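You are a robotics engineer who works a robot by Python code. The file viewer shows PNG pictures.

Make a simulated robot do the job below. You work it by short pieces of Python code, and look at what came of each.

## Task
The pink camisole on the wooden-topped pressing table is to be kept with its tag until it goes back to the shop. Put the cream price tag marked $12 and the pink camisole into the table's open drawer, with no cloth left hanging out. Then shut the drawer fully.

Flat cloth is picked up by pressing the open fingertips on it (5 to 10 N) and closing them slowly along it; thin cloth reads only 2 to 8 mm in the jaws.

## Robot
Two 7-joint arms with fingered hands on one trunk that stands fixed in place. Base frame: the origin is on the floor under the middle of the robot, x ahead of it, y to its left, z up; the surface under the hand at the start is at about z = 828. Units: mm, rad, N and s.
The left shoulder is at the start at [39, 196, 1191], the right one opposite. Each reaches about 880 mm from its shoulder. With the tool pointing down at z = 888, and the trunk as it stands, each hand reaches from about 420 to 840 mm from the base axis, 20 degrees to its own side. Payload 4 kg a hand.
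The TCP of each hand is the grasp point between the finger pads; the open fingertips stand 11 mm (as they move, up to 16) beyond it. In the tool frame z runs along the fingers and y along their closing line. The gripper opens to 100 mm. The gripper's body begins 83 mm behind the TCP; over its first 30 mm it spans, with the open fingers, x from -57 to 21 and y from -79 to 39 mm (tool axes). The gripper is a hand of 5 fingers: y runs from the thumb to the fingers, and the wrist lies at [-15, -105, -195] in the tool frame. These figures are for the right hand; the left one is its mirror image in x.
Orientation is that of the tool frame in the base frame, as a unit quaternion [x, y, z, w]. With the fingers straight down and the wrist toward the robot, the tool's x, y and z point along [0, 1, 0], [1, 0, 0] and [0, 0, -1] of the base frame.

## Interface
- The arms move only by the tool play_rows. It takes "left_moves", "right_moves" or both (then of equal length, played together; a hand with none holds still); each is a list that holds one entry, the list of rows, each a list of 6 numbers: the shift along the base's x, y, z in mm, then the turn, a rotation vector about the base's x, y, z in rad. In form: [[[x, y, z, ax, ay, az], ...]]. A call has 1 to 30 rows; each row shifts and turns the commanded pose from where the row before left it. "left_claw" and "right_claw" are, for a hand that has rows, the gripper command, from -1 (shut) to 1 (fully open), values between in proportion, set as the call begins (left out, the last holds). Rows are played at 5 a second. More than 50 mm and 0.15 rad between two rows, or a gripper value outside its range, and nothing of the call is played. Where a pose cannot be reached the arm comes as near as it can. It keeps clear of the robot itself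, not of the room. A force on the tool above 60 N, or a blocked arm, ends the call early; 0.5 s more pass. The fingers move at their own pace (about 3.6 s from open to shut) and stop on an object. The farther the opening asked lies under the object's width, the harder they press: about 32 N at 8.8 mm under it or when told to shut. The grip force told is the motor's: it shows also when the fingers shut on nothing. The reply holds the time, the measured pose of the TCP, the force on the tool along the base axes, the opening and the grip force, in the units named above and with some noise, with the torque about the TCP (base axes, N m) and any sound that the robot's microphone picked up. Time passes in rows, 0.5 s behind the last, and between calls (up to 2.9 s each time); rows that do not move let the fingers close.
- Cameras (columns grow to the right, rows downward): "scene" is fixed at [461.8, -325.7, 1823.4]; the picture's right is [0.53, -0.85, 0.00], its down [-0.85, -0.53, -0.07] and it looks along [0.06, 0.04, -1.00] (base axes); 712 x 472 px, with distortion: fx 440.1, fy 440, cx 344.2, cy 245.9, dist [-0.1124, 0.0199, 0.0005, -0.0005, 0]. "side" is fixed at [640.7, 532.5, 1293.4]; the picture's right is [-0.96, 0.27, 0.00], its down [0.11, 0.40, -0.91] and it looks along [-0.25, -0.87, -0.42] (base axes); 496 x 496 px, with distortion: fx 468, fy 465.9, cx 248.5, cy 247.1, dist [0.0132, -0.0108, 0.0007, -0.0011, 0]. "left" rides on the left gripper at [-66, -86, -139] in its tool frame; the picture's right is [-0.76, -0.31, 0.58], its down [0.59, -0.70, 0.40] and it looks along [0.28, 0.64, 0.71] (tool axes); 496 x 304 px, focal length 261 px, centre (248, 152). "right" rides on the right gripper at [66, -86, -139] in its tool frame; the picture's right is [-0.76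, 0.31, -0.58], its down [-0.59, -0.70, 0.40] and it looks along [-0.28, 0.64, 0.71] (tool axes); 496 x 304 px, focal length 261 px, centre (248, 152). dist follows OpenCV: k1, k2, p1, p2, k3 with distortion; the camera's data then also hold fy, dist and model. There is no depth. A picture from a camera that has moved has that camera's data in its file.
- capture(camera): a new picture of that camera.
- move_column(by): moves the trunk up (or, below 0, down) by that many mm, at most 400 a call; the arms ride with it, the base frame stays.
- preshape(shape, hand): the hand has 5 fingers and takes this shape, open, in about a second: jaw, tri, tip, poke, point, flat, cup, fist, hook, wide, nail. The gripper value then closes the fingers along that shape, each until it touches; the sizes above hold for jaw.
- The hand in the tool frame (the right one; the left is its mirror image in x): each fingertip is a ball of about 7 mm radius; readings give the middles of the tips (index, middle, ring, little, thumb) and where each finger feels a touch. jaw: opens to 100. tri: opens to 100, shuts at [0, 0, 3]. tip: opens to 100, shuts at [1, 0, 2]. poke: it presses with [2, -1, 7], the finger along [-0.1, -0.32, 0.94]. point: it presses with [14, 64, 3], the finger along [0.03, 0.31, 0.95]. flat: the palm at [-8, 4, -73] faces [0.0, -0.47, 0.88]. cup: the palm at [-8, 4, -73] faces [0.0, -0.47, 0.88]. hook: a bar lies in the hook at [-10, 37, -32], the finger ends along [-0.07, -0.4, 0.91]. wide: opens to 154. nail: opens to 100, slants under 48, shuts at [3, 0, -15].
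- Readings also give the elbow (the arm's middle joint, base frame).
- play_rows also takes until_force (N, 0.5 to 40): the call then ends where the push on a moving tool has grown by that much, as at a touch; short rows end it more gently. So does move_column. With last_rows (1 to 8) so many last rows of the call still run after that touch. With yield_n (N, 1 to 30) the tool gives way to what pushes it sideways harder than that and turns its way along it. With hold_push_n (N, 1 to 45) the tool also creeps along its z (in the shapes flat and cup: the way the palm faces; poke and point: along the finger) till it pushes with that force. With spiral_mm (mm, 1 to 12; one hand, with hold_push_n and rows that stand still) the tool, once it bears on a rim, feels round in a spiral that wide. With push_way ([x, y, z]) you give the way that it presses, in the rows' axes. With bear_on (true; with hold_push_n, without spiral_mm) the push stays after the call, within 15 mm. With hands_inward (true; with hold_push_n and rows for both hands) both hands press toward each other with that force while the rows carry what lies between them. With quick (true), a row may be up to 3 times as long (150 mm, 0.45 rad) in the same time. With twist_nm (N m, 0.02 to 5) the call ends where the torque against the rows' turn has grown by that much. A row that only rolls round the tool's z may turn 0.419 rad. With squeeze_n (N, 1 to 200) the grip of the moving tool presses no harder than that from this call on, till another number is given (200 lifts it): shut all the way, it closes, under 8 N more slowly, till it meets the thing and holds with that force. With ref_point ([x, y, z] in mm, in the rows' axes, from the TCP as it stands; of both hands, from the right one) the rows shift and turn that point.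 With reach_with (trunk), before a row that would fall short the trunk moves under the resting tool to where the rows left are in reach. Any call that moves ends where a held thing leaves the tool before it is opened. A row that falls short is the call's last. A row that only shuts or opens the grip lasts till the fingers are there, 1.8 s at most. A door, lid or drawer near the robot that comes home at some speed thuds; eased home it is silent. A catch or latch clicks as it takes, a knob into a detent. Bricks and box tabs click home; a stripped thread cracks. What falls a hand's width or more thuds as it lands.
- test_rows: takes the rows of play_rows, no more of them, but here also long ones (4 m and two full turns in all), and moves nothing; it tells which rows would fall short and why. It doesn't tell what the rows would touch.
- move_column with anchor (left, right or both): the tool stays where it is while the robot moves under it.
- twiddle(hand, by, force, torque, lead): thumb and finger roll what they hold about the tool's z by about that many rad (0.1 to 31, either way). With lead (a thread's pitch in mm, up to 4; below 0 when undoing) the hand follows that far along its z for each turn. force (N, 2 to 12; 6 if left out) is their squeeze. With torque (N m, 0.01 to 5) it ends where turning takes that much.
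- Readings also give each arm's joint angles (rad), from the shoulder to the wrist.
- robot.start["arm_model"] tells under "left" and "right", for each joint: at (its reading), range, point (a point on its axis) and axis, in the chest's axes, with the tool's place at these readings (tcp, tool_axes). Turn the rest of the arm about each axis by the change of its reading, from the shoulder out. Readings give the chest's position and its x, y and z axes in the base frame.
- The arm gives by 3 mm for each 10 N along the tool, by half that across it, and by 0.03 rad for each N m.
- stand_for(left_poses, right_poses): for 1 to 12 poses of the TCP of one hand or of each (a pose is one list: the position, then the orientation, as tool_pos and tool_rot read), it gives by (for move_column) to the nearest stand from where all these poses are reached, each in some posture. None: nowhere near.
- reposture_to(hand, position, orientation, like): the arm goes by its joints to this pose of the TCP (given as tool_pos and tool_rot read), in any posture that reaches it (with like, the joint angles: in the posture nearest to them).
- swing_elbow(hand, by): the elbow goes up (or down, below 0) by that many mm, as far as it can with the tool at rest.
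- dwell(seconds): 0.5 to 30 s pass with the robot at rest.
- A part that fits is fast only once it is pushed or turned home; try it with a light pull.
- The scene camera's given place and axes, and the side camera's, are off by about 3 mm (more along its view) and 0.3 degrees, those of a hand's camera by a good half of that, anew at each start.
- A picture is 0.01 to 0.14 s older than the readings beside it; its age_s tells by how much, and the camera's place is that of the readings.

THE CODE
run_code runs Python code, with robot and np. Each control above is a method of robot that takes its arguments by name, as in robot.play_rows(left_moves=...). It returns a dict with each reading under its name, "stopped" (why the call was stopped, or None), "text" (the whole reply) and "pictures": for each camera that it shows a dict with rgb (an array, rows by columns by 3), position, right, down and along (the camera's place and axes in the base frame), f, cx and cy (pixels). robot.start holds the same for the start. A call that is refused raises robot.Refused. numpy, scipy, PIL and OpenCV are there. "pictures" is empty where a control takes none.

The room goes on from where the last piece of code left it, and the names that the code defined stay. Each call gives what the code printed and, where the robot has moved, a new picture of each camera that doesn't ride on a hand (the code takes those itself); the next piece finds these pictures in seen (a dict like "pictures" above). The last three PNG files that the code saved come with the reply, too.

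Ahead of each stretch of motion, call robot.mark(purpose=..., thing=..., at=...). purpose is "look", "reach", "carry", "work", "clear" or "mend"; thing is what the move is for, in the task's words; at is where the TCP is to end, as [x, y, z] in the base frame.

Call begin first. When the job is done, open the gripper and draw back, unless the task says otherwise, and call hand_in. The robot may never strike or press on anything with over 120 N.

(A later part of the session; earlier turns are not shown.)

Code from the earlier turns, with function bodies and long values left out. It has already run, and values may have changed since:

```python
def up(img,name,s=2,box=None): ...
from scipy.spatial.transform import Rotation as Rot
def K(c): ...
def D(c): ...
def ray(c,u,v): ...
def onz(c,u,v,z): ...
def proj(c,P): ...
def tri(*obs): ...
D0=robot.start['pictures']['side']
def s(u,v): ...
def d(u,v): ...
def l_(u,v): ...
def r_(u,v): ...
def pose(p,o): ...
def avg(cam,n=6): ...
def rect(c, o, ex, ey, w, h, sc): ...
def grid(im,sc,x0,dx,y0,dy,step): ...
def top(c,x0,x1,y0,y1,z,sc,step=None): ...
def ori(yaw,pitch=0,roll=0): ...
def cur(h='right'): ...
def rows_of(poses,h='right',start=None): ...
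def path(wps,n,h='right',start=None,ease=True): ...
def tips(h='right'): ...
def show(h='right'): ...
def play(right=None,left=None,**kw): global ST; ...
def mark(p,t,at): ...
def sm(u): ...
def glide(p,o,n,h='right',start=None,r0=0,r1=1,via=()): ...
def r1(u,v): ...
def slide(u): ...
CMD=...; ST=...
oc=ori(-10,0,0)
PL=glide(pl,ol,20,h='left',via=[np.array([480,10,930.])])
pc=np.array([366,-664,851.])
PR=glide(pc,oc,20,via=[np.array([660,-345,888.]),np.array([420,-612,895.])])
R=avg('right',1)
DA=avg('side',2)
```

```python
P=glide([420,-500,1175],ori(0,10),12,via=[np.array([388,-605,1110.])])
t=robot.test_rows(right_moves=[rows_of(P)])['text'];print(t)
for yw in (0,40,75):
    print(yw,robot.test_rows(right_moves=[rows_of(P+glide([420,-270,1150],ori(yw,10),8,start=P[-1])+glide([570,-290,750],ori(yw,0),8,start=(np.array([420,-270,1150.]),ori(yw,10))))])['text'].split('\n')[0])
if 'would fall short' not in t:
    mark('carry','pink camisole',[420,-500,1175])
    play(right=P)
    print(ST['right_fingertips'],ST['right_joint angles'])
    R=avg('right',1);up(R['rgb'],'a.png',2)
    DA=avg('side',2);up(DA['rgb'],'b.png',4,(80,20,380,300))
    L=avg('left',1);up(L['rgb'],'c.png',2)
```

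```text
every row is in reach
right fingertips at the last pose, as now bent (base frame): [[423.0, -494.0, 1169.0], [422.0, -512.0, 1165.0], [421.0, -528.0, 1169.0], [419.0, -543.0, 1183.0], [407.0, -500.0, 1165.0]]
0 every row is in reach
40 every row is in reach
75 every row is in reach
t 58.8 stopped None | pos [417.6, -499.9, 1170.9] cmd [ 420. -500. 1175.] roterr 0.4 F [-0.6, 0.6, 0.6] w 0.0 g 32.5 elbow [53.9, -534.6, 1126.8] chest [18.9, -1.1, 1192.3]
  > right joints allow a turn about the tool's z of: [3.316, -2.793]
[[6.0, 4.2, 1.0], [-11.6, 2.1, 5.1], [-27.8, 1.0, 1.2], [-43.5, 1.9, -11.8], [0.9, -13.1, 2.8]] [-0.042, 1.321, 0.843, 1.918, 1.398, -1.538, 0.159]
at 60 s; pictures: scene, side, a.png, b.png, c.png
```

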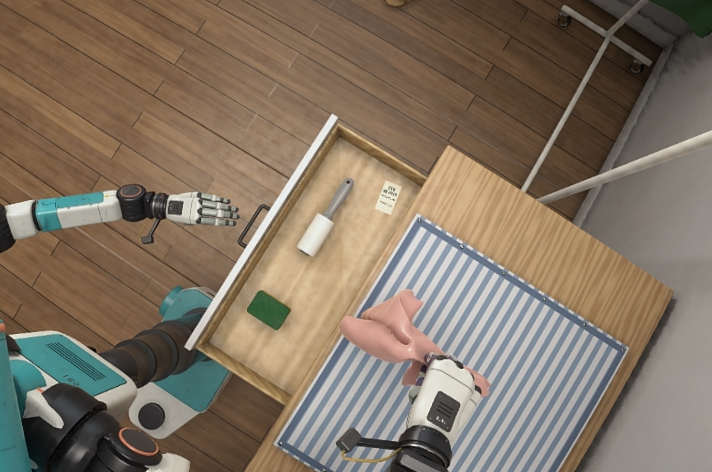

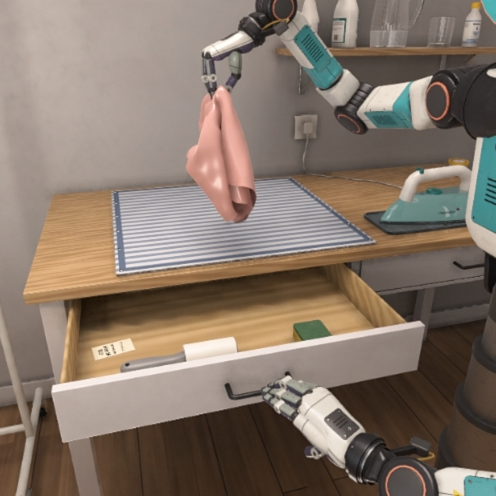

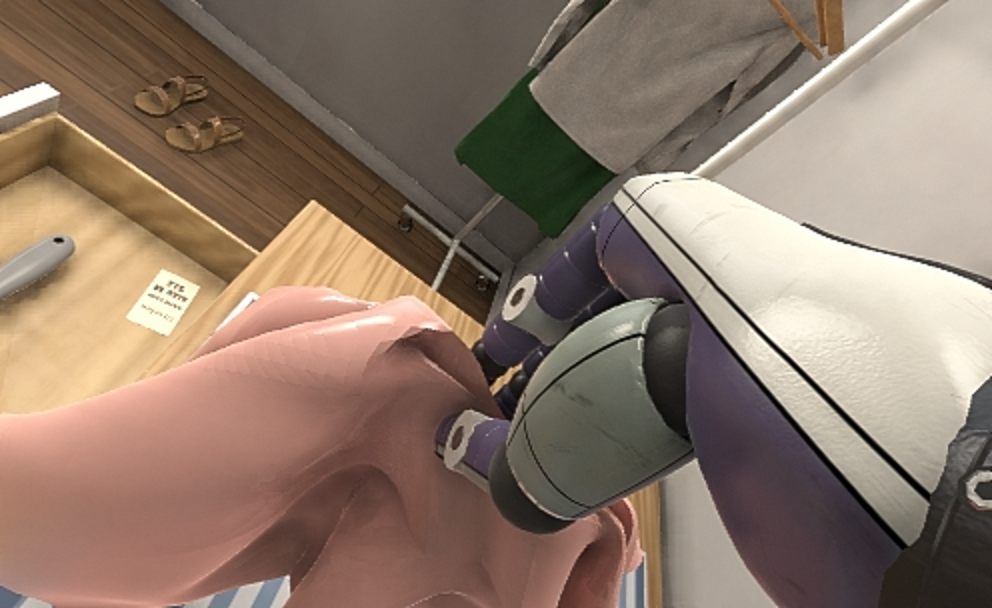

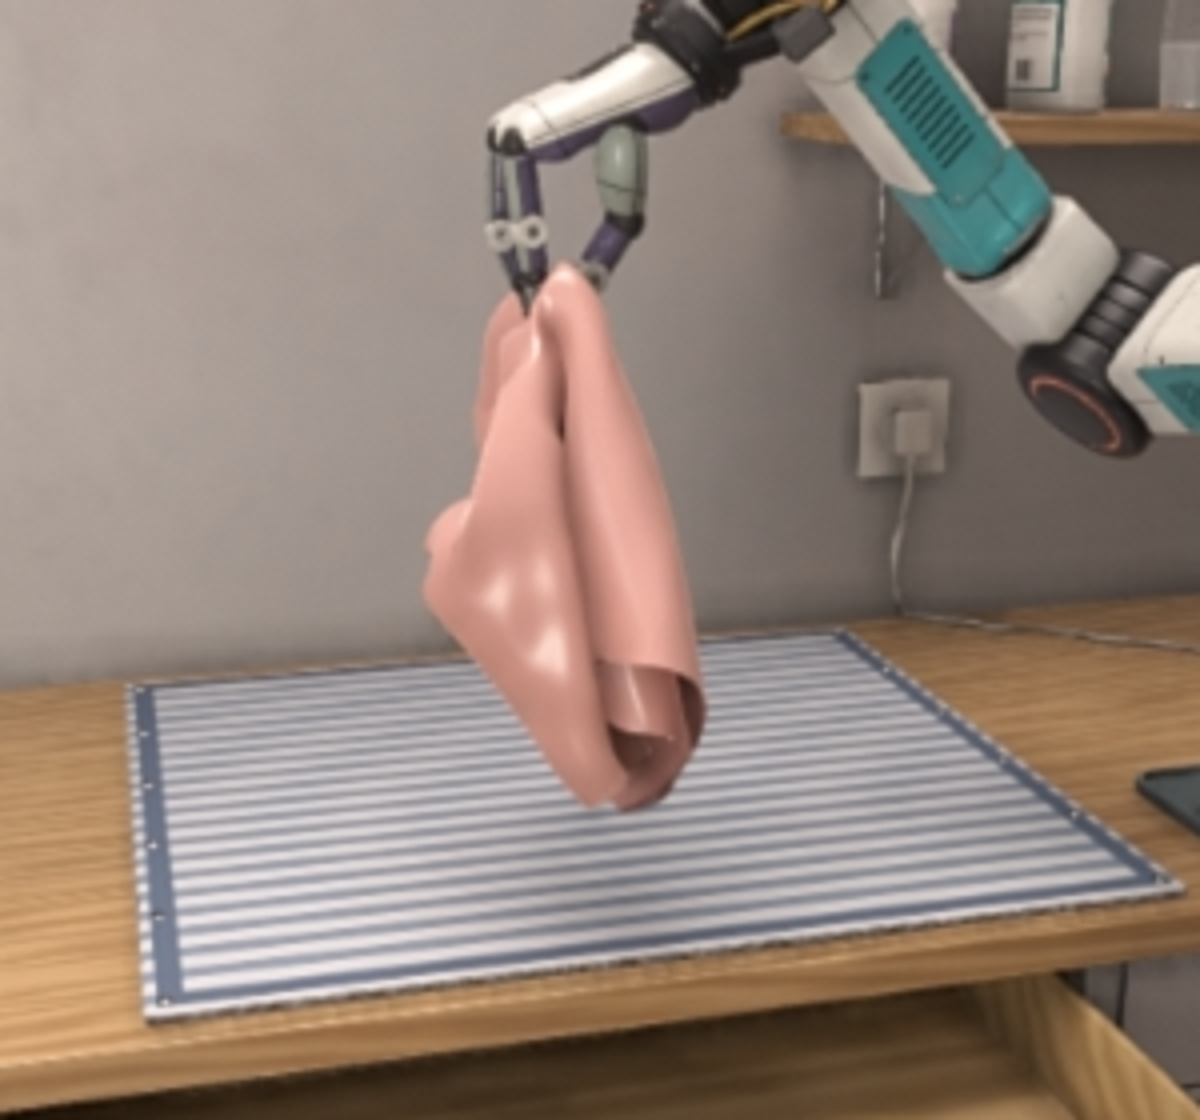

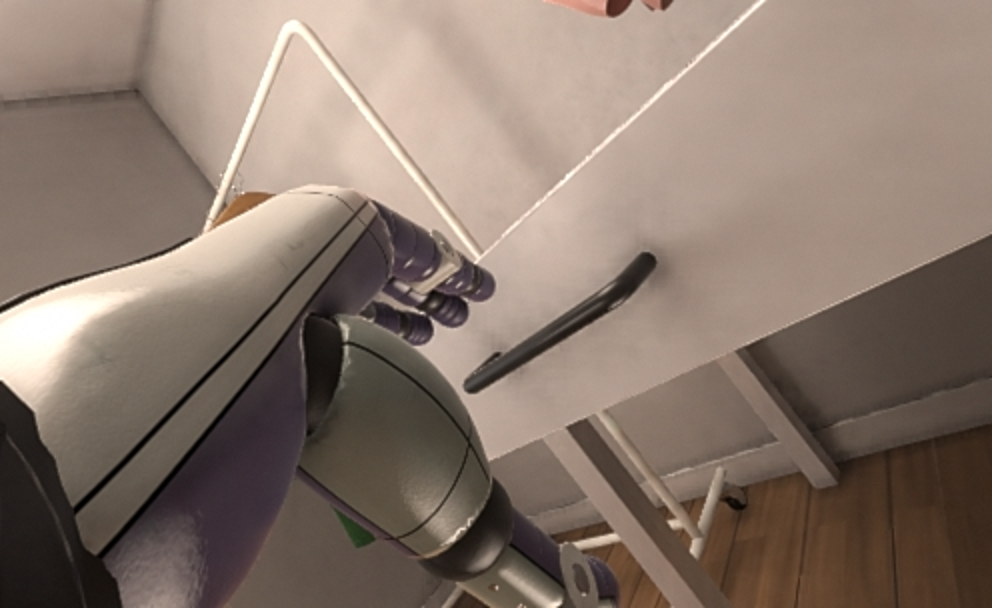

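```python
SA=avg('scene',4);DA=avg('side',3);up(SA['rgb'],'a.png',6,(320,270,520,430))
print(tri((SA,341,327),(DA,252,189)),tri((SA,410,291),(DA,187,165)),tri((SA,423,305),(DA,187,154)))
L=avg('left',1)
print(tri((L,307,7),(DA,228,221)),tri((L,329,4),(DA,238,222)))
for z in (950,1050,1130): print(z,onz(SA,489,385,z),onz(SA,404,383,z))
up(np.hstack([D0['rgb'][150:250,350:496],DA['rgb'][150:250,350:496]]),'b.png',4)
```

```text
(array([ 377.4, -371.1,  995.5]), [0.2, 0.2]) (array([ 500.7, -439.6, 1038.4]), [0.1, 0.1]) (array([ 493. , -469.8, 1054.4]), [1.9, 1.9])
(array([ 422. , -413.6,  910.5]), [2.2, 2.2]) (array([ 393.7, -442.5,  892.2]), [4.9, 4.9])
950 [ 429.  -686.2  950. ] [ 344.5 -537.7  950. ]
1050 [ 432.8 -645.  1050. ] [ 358.  -513.5 1050. ]
1130 [ 435.8 -611.9 1130. ] [ 368.7 -494.  1130. ]
at 61 s; pictures: a.png, b.png
```

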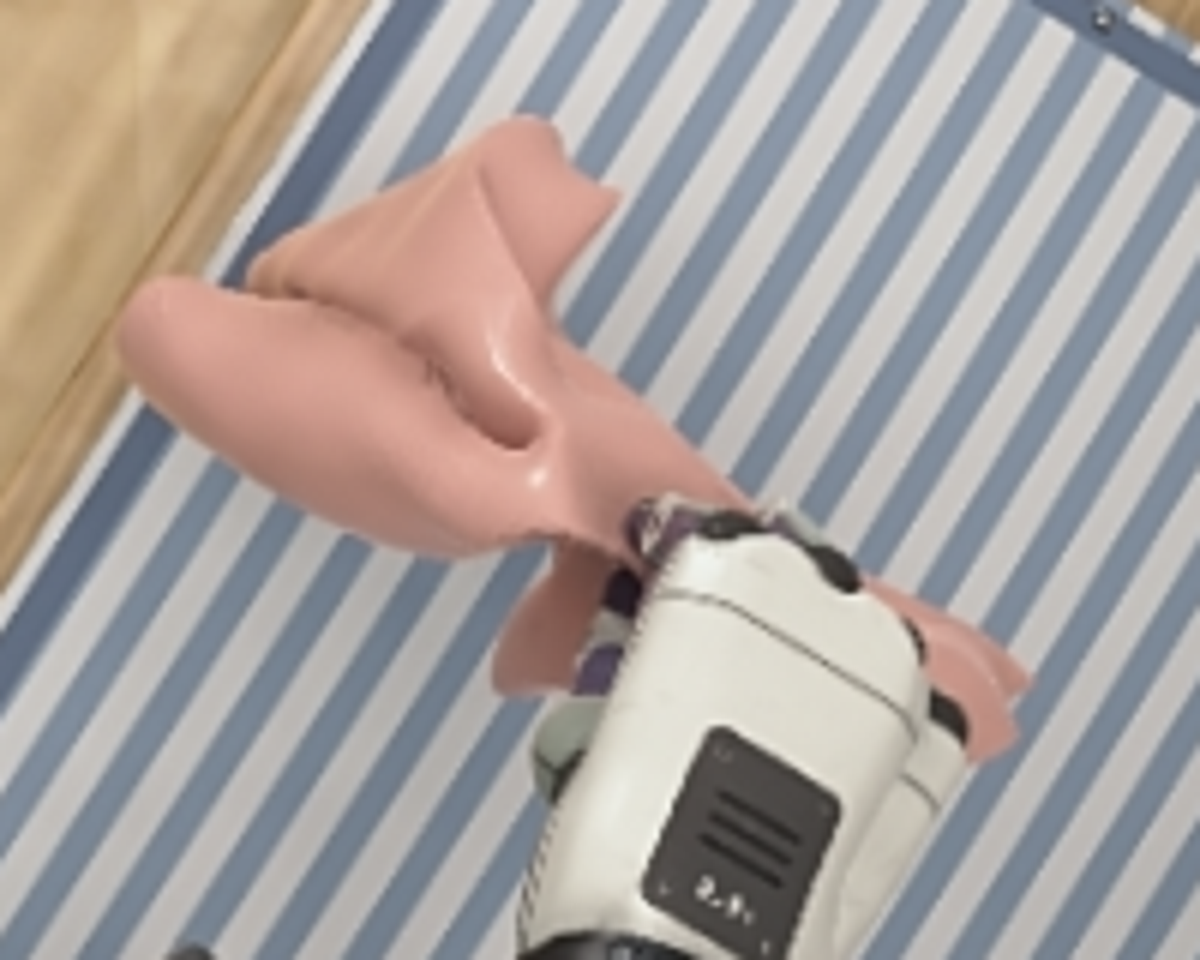

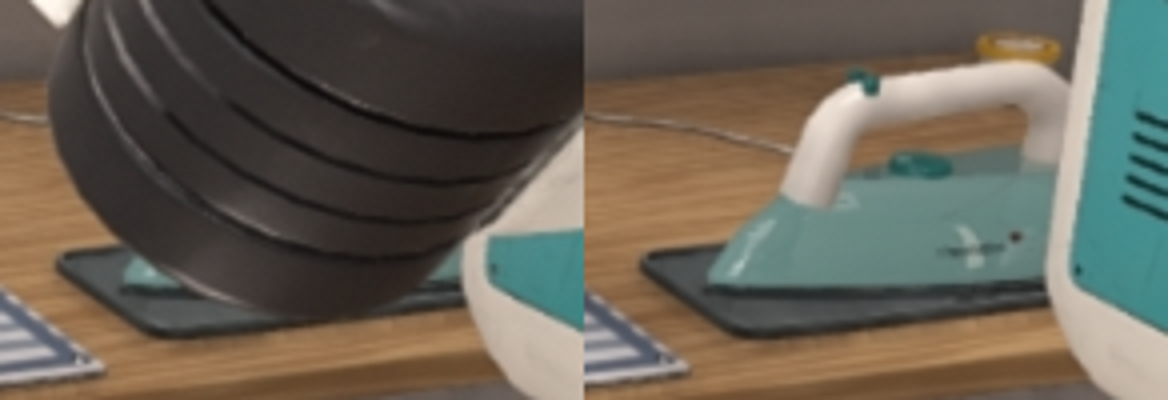

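```python
P=glide([455,-262,1085],ori(75,4),16,via=[np.array([447,-305,1160.])],r1=0.85)
rr=np.array(rows_of(P));print(np.linalg.norm(rr[:,:3],axis=1).max(),np.linalg.norm(rr[:,3:],axis=1).max())
t=robot.test_rows(right_moves=[rows_of(P)])['text'];print(t)
if 'would fall short' not in t:
    mark('carry','pink camisole',[455,-262,1085])
    play(right=P)
    print(ST['right_fingertips'],ST['right_joint angles'])
    R=avg('right',1);up(R['rgb'],'a.png',2)
    DA=avg('side',2);up(DA['rgb'],'b.png',3,(40,60,440,400))
    SA=avg('scene',2);up(SA['rgb'],'c.png',3.5,(170,100,480,420))
```

```text
23.75087375050632 0.13229716219830112
every row is in reach
right fingertips at the last pose, as now bent (base frame): [[450.0, -256.0, 1079.0], [467.0, -263.0, 1075.0], [482.0, -268.0, 1079.0], [496.0, -272.0, 1093.0], [451.0, -274.0, 1076.0]]
t 64.4 stopped None | pos [455.4, -260.8, 1080.1] cmd [ 455. -262. 1085.] roterr 0.4 F [0.0, 0.1, 0.3] w 0.0 g 32.3 elbow [148.0, -505.4, 1302.1] chest [19.0, -1.0, 1192.3]
  > right joints allow a turn about the tool's z of: [3.491, -2.443]
[[6.0, 4.2, 1.0], [-11.6, 2.1, 5.1], [-28.0, -0.1, 1.1], [-43.5, 1.9, -11.8], [1.9, -11.5, 3.0]] [-0.56, 1.976, 0.625, 1.852, 2.471, -0.995, -1.019]
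at 66 s; pictures: scene, side, a.png, b.png, c.png
```

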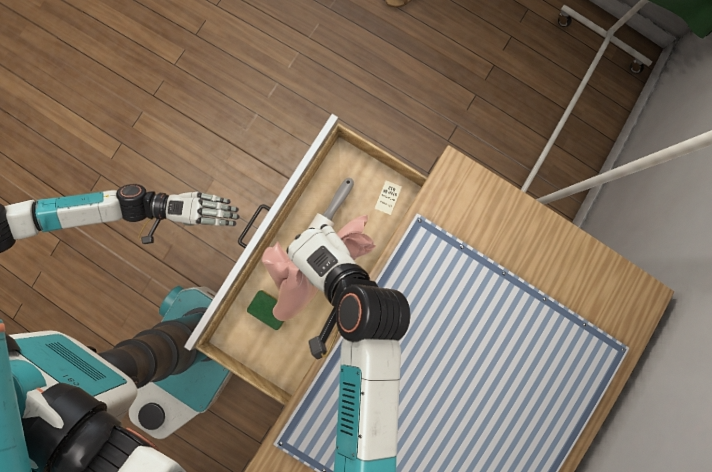

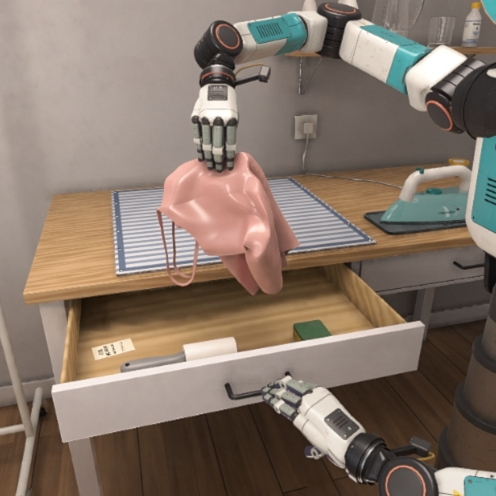

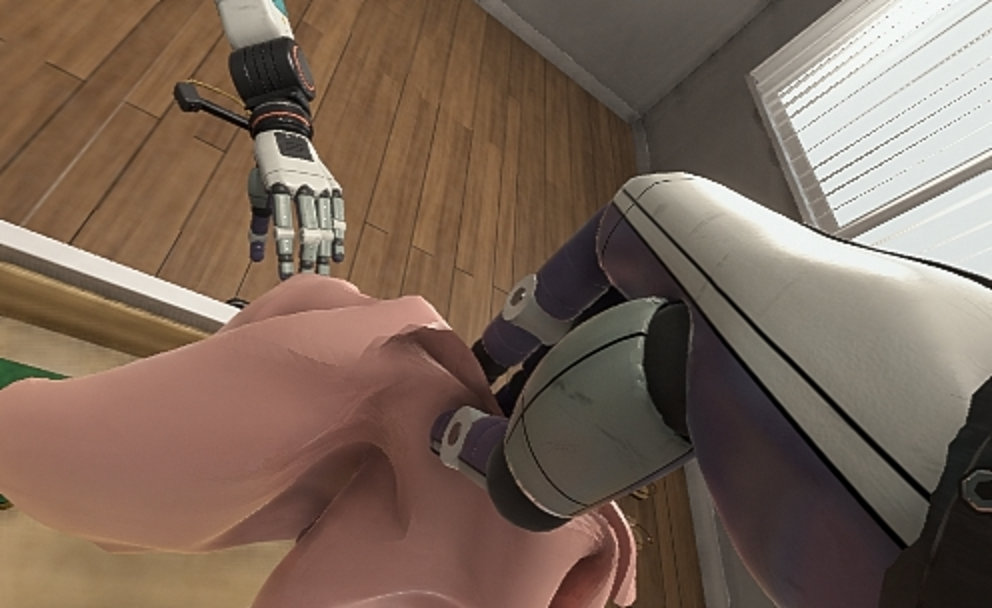

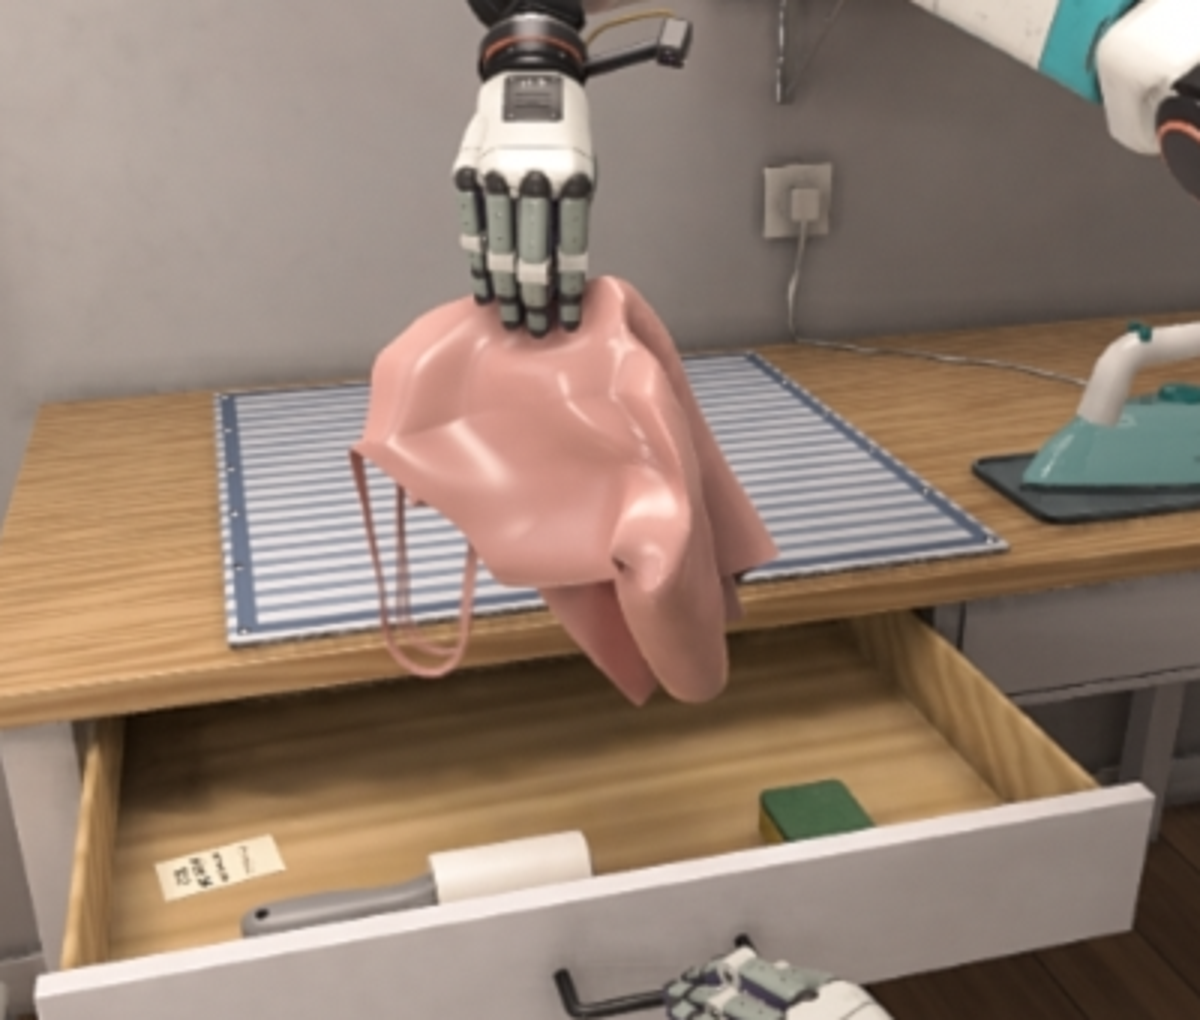

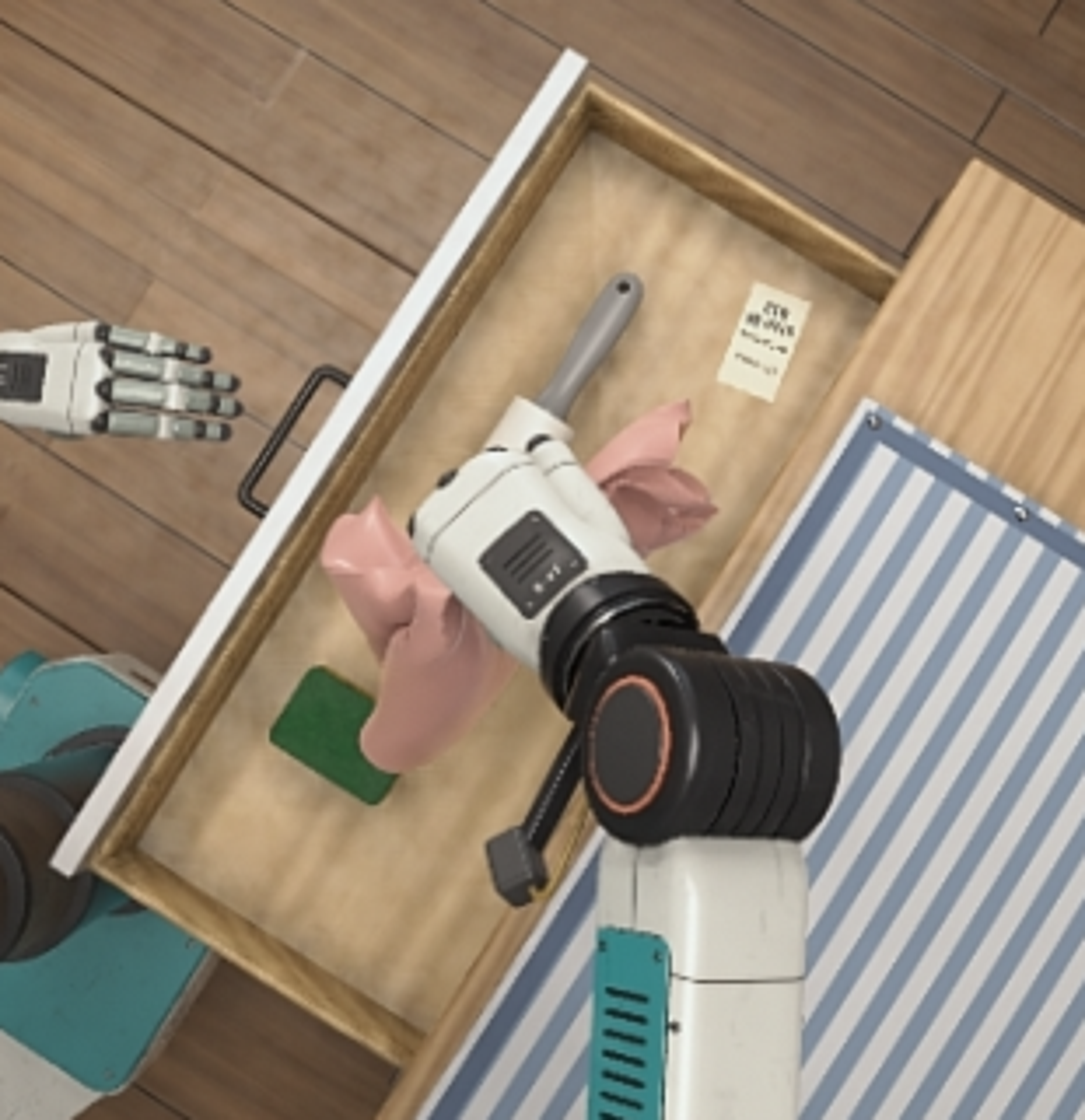

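```python
P=glide([535,-282,810],ori(75,0),16,via=[np.array([457,-277,965.])])
t=robot.test_rows(right_moves=[rows_of(P+glide([570,-290,730],ori(75,0),3,start=P[-1]))])['text'];print(t)
if 'would fall short' not in t:
    mark('carry','pink camisole',[565,-288,735])
    play(right=P)
    print(ST['right_fingertips'],ST['right_joint angles'])
    R=avg('right',1);up(R['rgb'],'a.png',2)
    DA=avg('side',2);up(DA['rgb'],'b.png',3,(40,120,440,400))
    SA=avg('scene',2);up(SA['rgb'],'c.png',3.5,(170,100,480,420))
```

```text
right hand would fall short: row 13, 14, 15, 16, 17, 18, 19 (row 13: joint 1, 5 at its end (1 is at the shoulder); short by 8.0 mm and 0.0 rad; another posture of the arm reaches the last pose; with reach_with the robot looks for a place from which the rows are in reach)
right fingertips at the last pose, as now bent (base frame): [[565.0, -284.0, 724.0], [582.0, -291.0, 720.0], [597.0, -297.0, 724.0], [612.0, -299.0, 738.0], [564.0, -301.0, 722.0]]
at 66 s; pictures: scene, side
```

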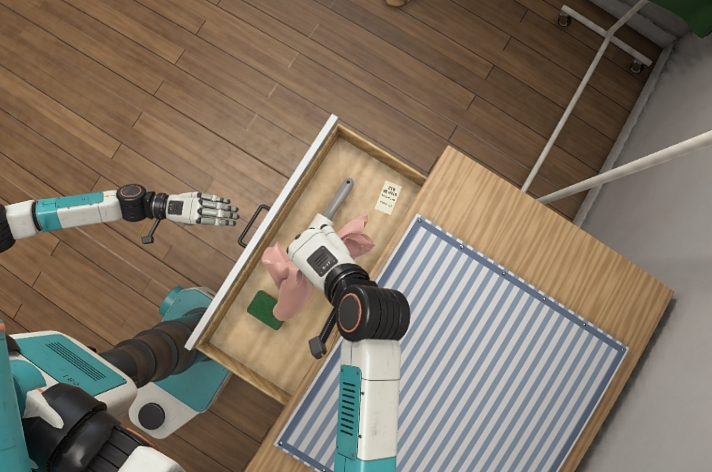

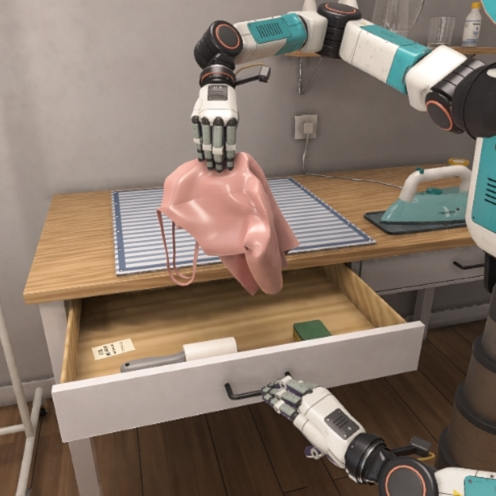

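```python
for yw,yw2,pt in ((65,55,0),(55,40,0),(45,25,0),(65,60,12),(55,45,12),(30,10,5)):
    P=glide([535,-282,810],ori(yw,pt),16,via=[np.array([457,-277,965.])],r0=0.2)
    print(yw,yw2,pt,robot.test_rows(right_moves=[rows_of(P+glide([570,-290,730],ori(yw2,pt),6,start=P[-1]))])['text'].split('\n')[0])
```

```text
65 55 0 right hand would fall short: row 14, 15, 16, 17, 18, 19, 20, 21, 22 (row 14: joint 1, 5 at its end (1 is at the shoulder); short by 16.0 mm and 0.017 rad; another posture of the arm reaches the last pose; with reach_with the robot looks for a place from which the rows are in reach)
55 40 0 right hand would fall short: row 14, 15, 16, 17, 18, 19, 20, 21, 22 (row 14: joint 1, 5 at its end (1 is at the shoulder); short by 5.0 mm and 0.0 rad; another posture of the arm reaches the last pose; with reach_with the robot looks for a place from which the rows are in reach)
45 25 0 right hand would fall short: row 15, 16, 17, 18, 19, 20, 21, 22 (row 15: joint 1, 5 at its end (1 is at the shoulder); short by 4.0 mm and 0.0 rad; another posture of the arm reaches the last pose; with reach_with the robot looks for a place from which the rows are in reach)
65 60 12 right hand would fall short: row 12, 13, 14, 15, 16, 17, 18, 19, 20, 21, 22 (row 12: joint 1, 5 at its end (1 is at the shoulder); short by 12.0 mm and 0.017 rad; another posture of the arm reaches the last pose; with reach_with the robot looks for a place from which the rows are in reach)
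55 45 12 right hand would fall short: row 12, 13, 14, 15, 16, 17, 18, 19, 20, 21, 22 (row 12: joint 1, 5 at its end (1 is at the shoulder); short by 4.0 mm and 0.0 rad; another posture of the arm reaches the last pose; with reach_with the robot looks for a place from which the rows are in reach)
30 10 5 right hand would fall short: row 19, 20, 21, 22 (row 19: joint 1, 2 at its end (1 is at the shoulder); short by 17.0 mm and 0.07 rad; another posture of the arm reaches the last pose; with reach_with the robot looks for a place from which the rows are in reach)
at 66 s; pictures: scene, side
```

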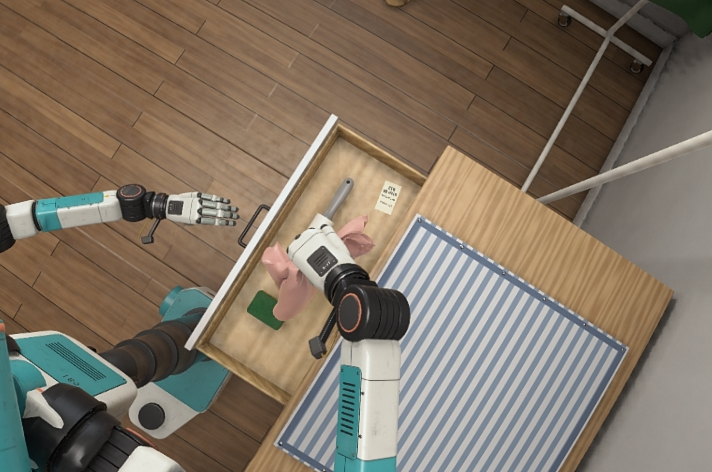

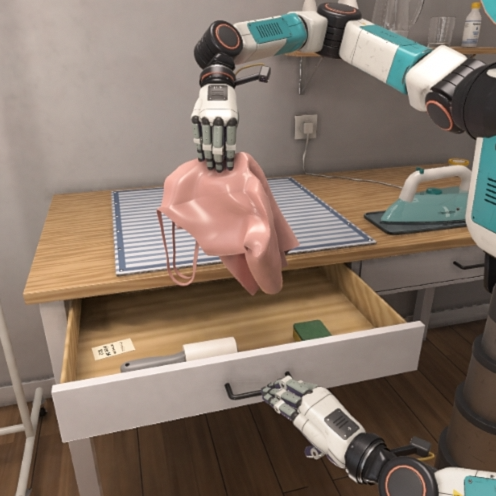

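```python
for dz in (110,140,170):
  for yw,yw2,pt in ((75,75,0),(70,62,-5),(60,50,-5)):
    off=np.array([-0.19*dz,0,dz])
    P=glide(np.array([535,-282,810])+off,ori(yw,pt),10)
    print(dz,yw,yw2,pt,robot.test_rows(right_moves=[rows_of(P+glide(np.array([565,-290,730])+off,ori(yw2,pt),6,start=P[-1]))])['text'].split('\n')[0][:150])
AM=robot.start['arm_model']
def fk(q,h='right'):
    m=AM[h];Rm=Rot.identity();t=np.zeros(3);pts=[]
    for i in range(7):
        ax=Rm.apply(m['axis'][i]);pt=Rm.apply(m['point'][i])+t;pts.append(pt)
        r=Rot.from_rotvec(ax/np.linalg.norm(ax)*(q[i]-m['at'][i]));Rm=r*Rm;t=r.apply(t-pt)+pt
    C=Rot.from_matrix(np.array(ST['chest axes']).T);c=np.array(ST['chest position'])
    return c+C.apply(Rm.apply(m['tcp'])+t),C*Rm*Rot.from_matrix(np.array(m['tool_axes']).T),c+C.apply(pts)
f=fk(ST['right_joint angles']);print(f[0],f[1].as_quat(),f[2][3],ST['right_tool_rot'])
```

```text
110 75 75 0 right hand would fall short: row 15, 16 (row 15: joint 1, 5 at its end (1 is at the shoulder); short by 18.0 mm and 0.0 rad; another posture of the ar
110 70 62 -5 every row is in reach
110 60 50 -5 every row is in reach
140 75 75 0 every row is in reach
140 70 62 -5 every row is in reach
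140 60 50 -5 every row is in reach
170 75 75 0 every row is in reach
170 70 62 -5 every row is in reach
170 60 50 -5 every row is in reach
[ 454.1 -261.6 1082. ] [0.1 1.  0.  0. ] [ 147.  -505.4 1300. ] [0.133, 0.991, 0.033, 0.003]
at 66 s; pictures: scene, side
```

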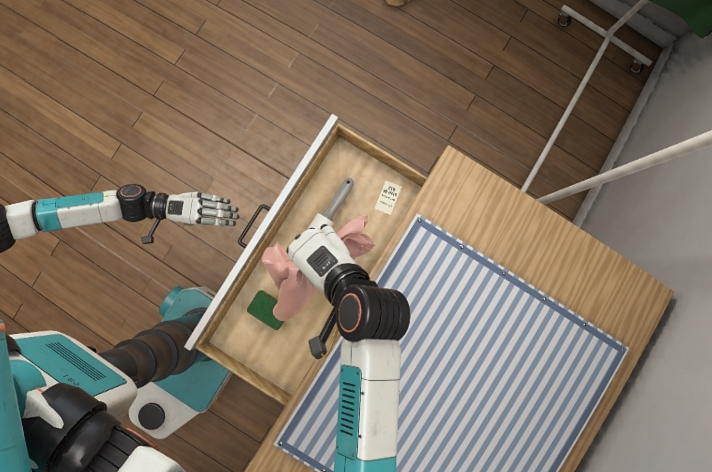

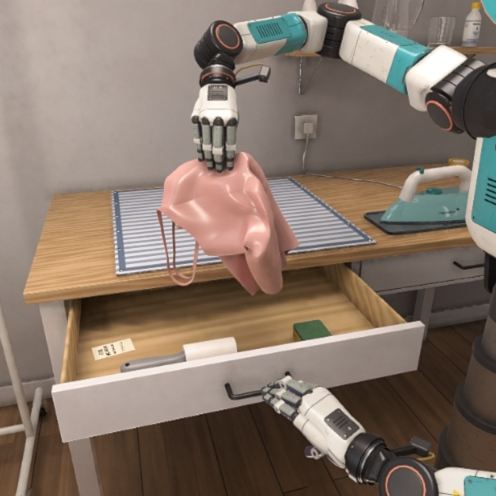

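```python
mark('carry','pink camisole',[455,-262,972])
ST=robot.move_column(by=-110,anchor='left')
CMD={h:cur(h) for h in ('left','right')}
show();show('left');print(ST['right_joint angles'])
P=glide([535,-284,810],ori(72,-3),12,via=[np.array([470,-277,935.])])
print(robot.test_rows(right_moves=[rows_of(P+glide([565,-290,730],ori(68,-4),4,start=P[-1]))])['text'])
```

```text
t 68.7 stopped None | pos [454.5, -261.2, 971.4] cmd [ 454.5 -261.2  971.4] roterr 0.0 F [0.8, 0.1, 0.2] w 0.0 g 31.7 elbow [148.9, -516.1, 1166.2] chest [41.6, -0.7, 1081.9]
t 68.7 stopped None | pos [414.7, 5.5, 732.0] cmd [414.7   5.5 732. ] roterr 0.0 F [0.2, 0.1, 0.0] w 100.0 g 0.1 elbow [146.8, 448.1, 864.2] chest [41.6, -0.7, 1081.9]
[-0.469, 1.883, 0.67, 1.932, 2.377, -1.033, -0.932]
every row is in reach
right fingertips at the last pose, as now bent (base frame): [[561.0, -285.0, 727.0], [577.0, -293.0, 723.0], [591.0, -301.0, 727.0], [606.0, -304.0, 741.0], [559.0, -301.0, 726.0]]
at 69 s; pictures: scene, side
```

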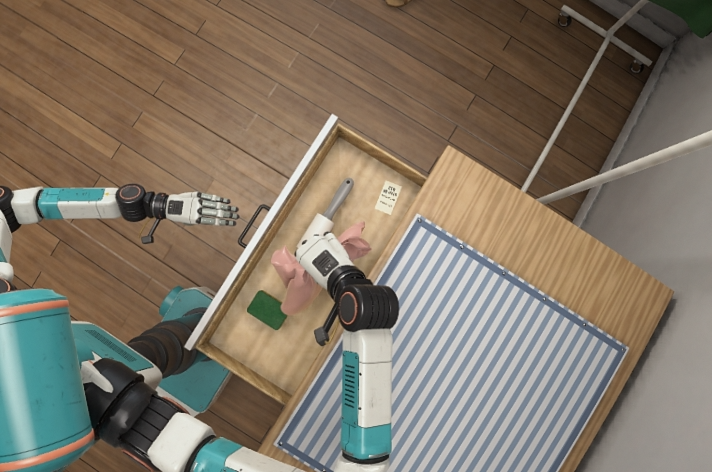

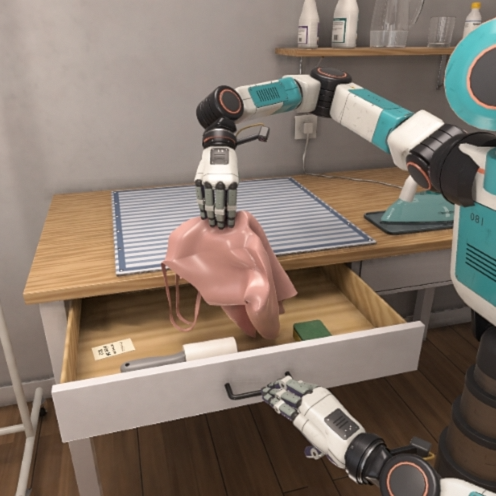

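```python
mark('carry','pink camisole',[560,-290,735])
play(right=P)
print(ST['right_fingertips'],ST['right_joint angles'])
def look():
    global R,DA,SA
    R=avg('right',1);up(R['rgb'],'a.png',2)
    DA=avg('side',2);up(DA['rgb'],'b.png',3,(40,150,440,430))
    SA=avg('scene',2);up(SA['rgb'],'c.png',3.5,(170,100,480,420))
look()
```

```text
t 71.9 stopped None | pos [534.6, -285.1, 808.8] cmd [ 535. -284.  810.] roterr 0.1 F [-0.1, 0.0, -0.2] w 0.0 g 31.9 elbow [249.5, -474.7, 1150.1] chest [41.7, -0.6, 1081.8]
  > right joints allow a turn about the tool's z of: [0.698, -1.396]
[[6.0, 4.2, 1.0], [-11.6, 2.1, 5.1], [-28.0, -0.1, 1.1], [-43.5, 1.9, -11.8], [1.9, -11.5, 3.0]] [-0.969, 2.135, 0.691, 1.625, 2.44, -0.764, -1.196]
at 74 s; pictures: scene, side, a.png, b.png, c.png
```

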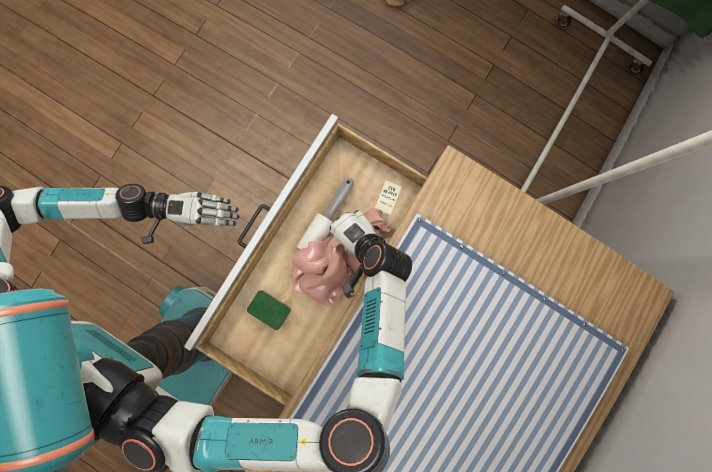

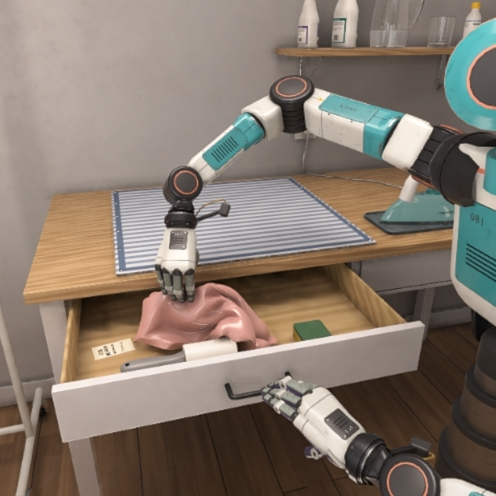

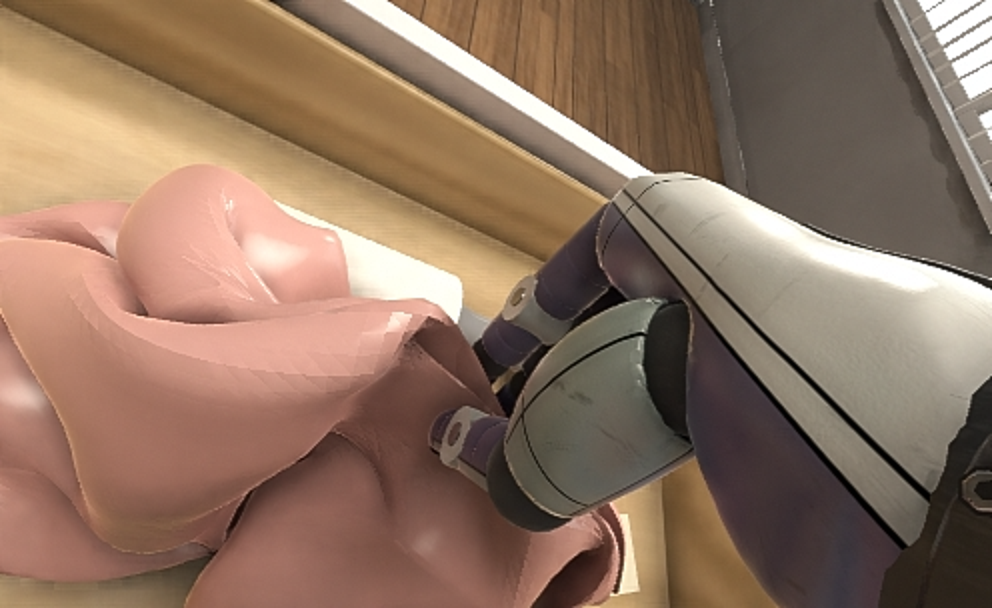

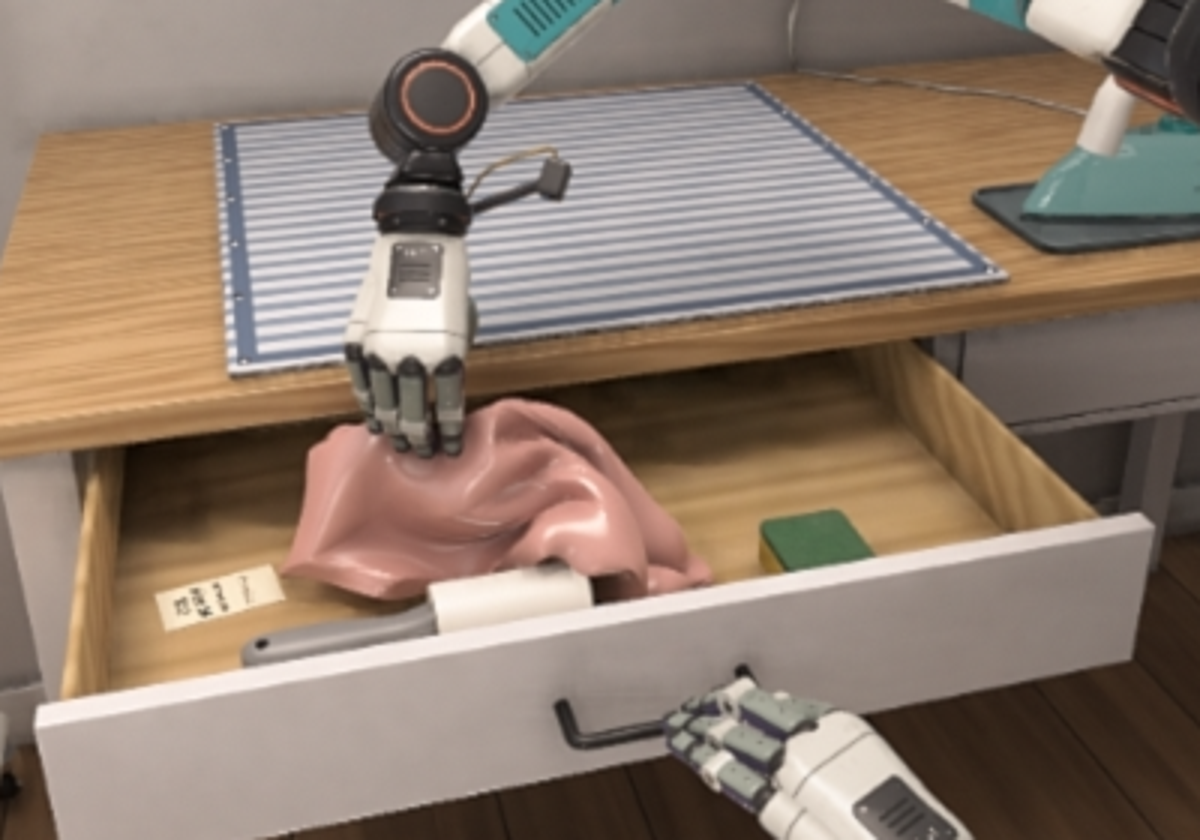

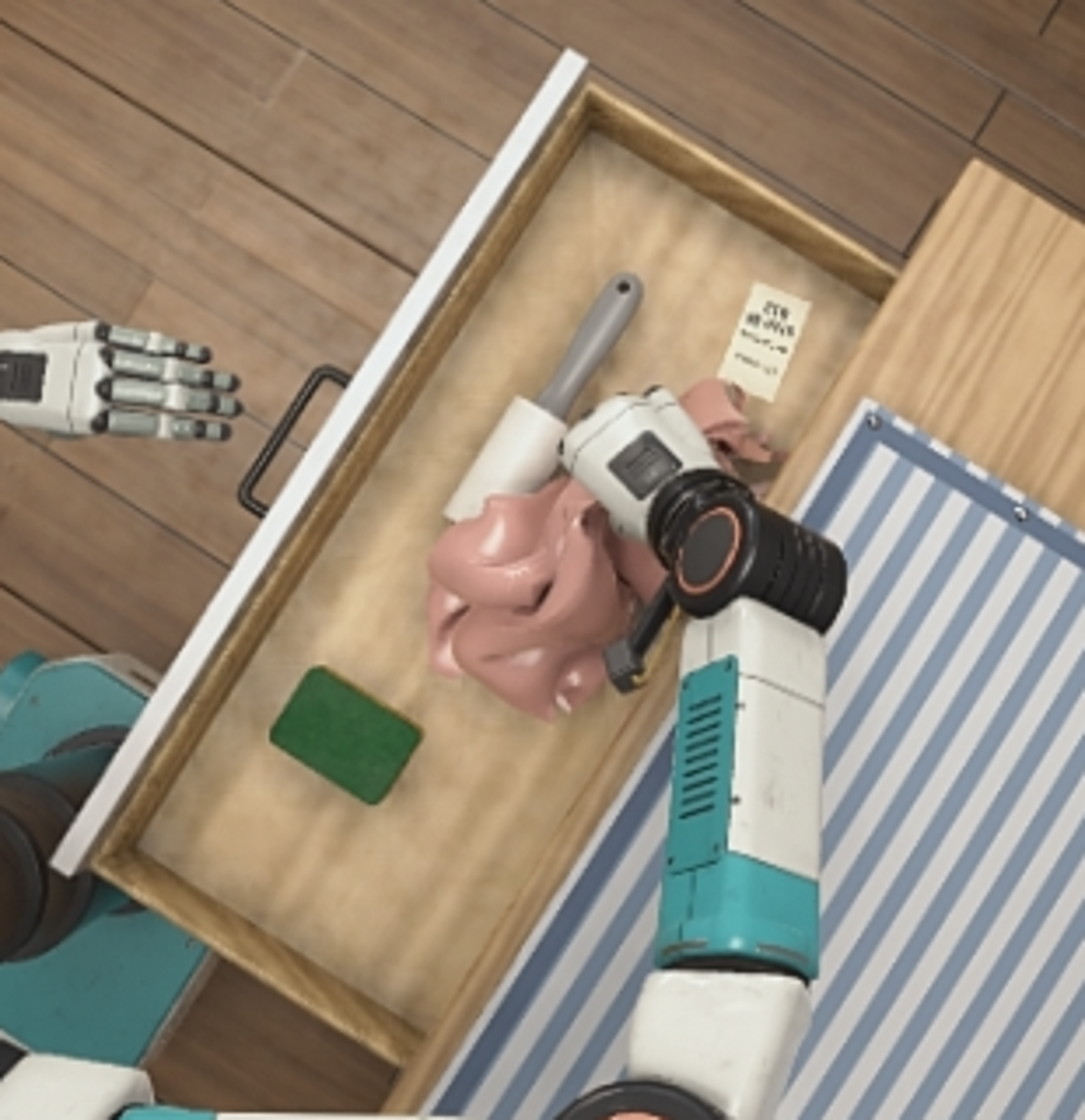

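```python
P=glide([575,-296,728],ori(66,-5),8)
t=robot.test_rows(right_moves=[rows_of(P)])['text'];print(t)
if 'would fall short' not in t:
    mark('carry','pink camisole',[575,-296,728])
    play(right=P)
    print(ST['right_fingertips'],ST['right_joint angles'])
    look()
```

```text
every row is in reach
right fingertips at the last pose, as now bent (base frame): [[571.0, -290.0, 725.0], [587.0, -300.0, 721.0], [601.0, -308.0, 725.0], [616.0, -311.0, 739.0], [568.0, -307.0, 725.0]]
t 76.1 stopped None | pos [574.9, -298.4, 725.2] cmd [ 575. -296.  728.] roterr 0.2 F [-0.2, 0.0, -0.1] w 0.0 g 32.2 elbow [304.3, -438.3, 1123.5] chest [42.7, -0.9, 1081.9]
  > right joints allow a turn about the tool's z of: [0.698, -0.175]
[[6.0, 4.2, 1.0], [-11.6, 2.1, 5.1], [-28.0, -0.1, 1.1], [-43.5, 1.9, -11.8], [1.9, -11.5, 3.0]] [-1.157, 2.309, 0.613, 1.391, 2.7, -0.623, -1.379]
at 77 s; pictures: scene, side, a.png, b.png, c.png
```

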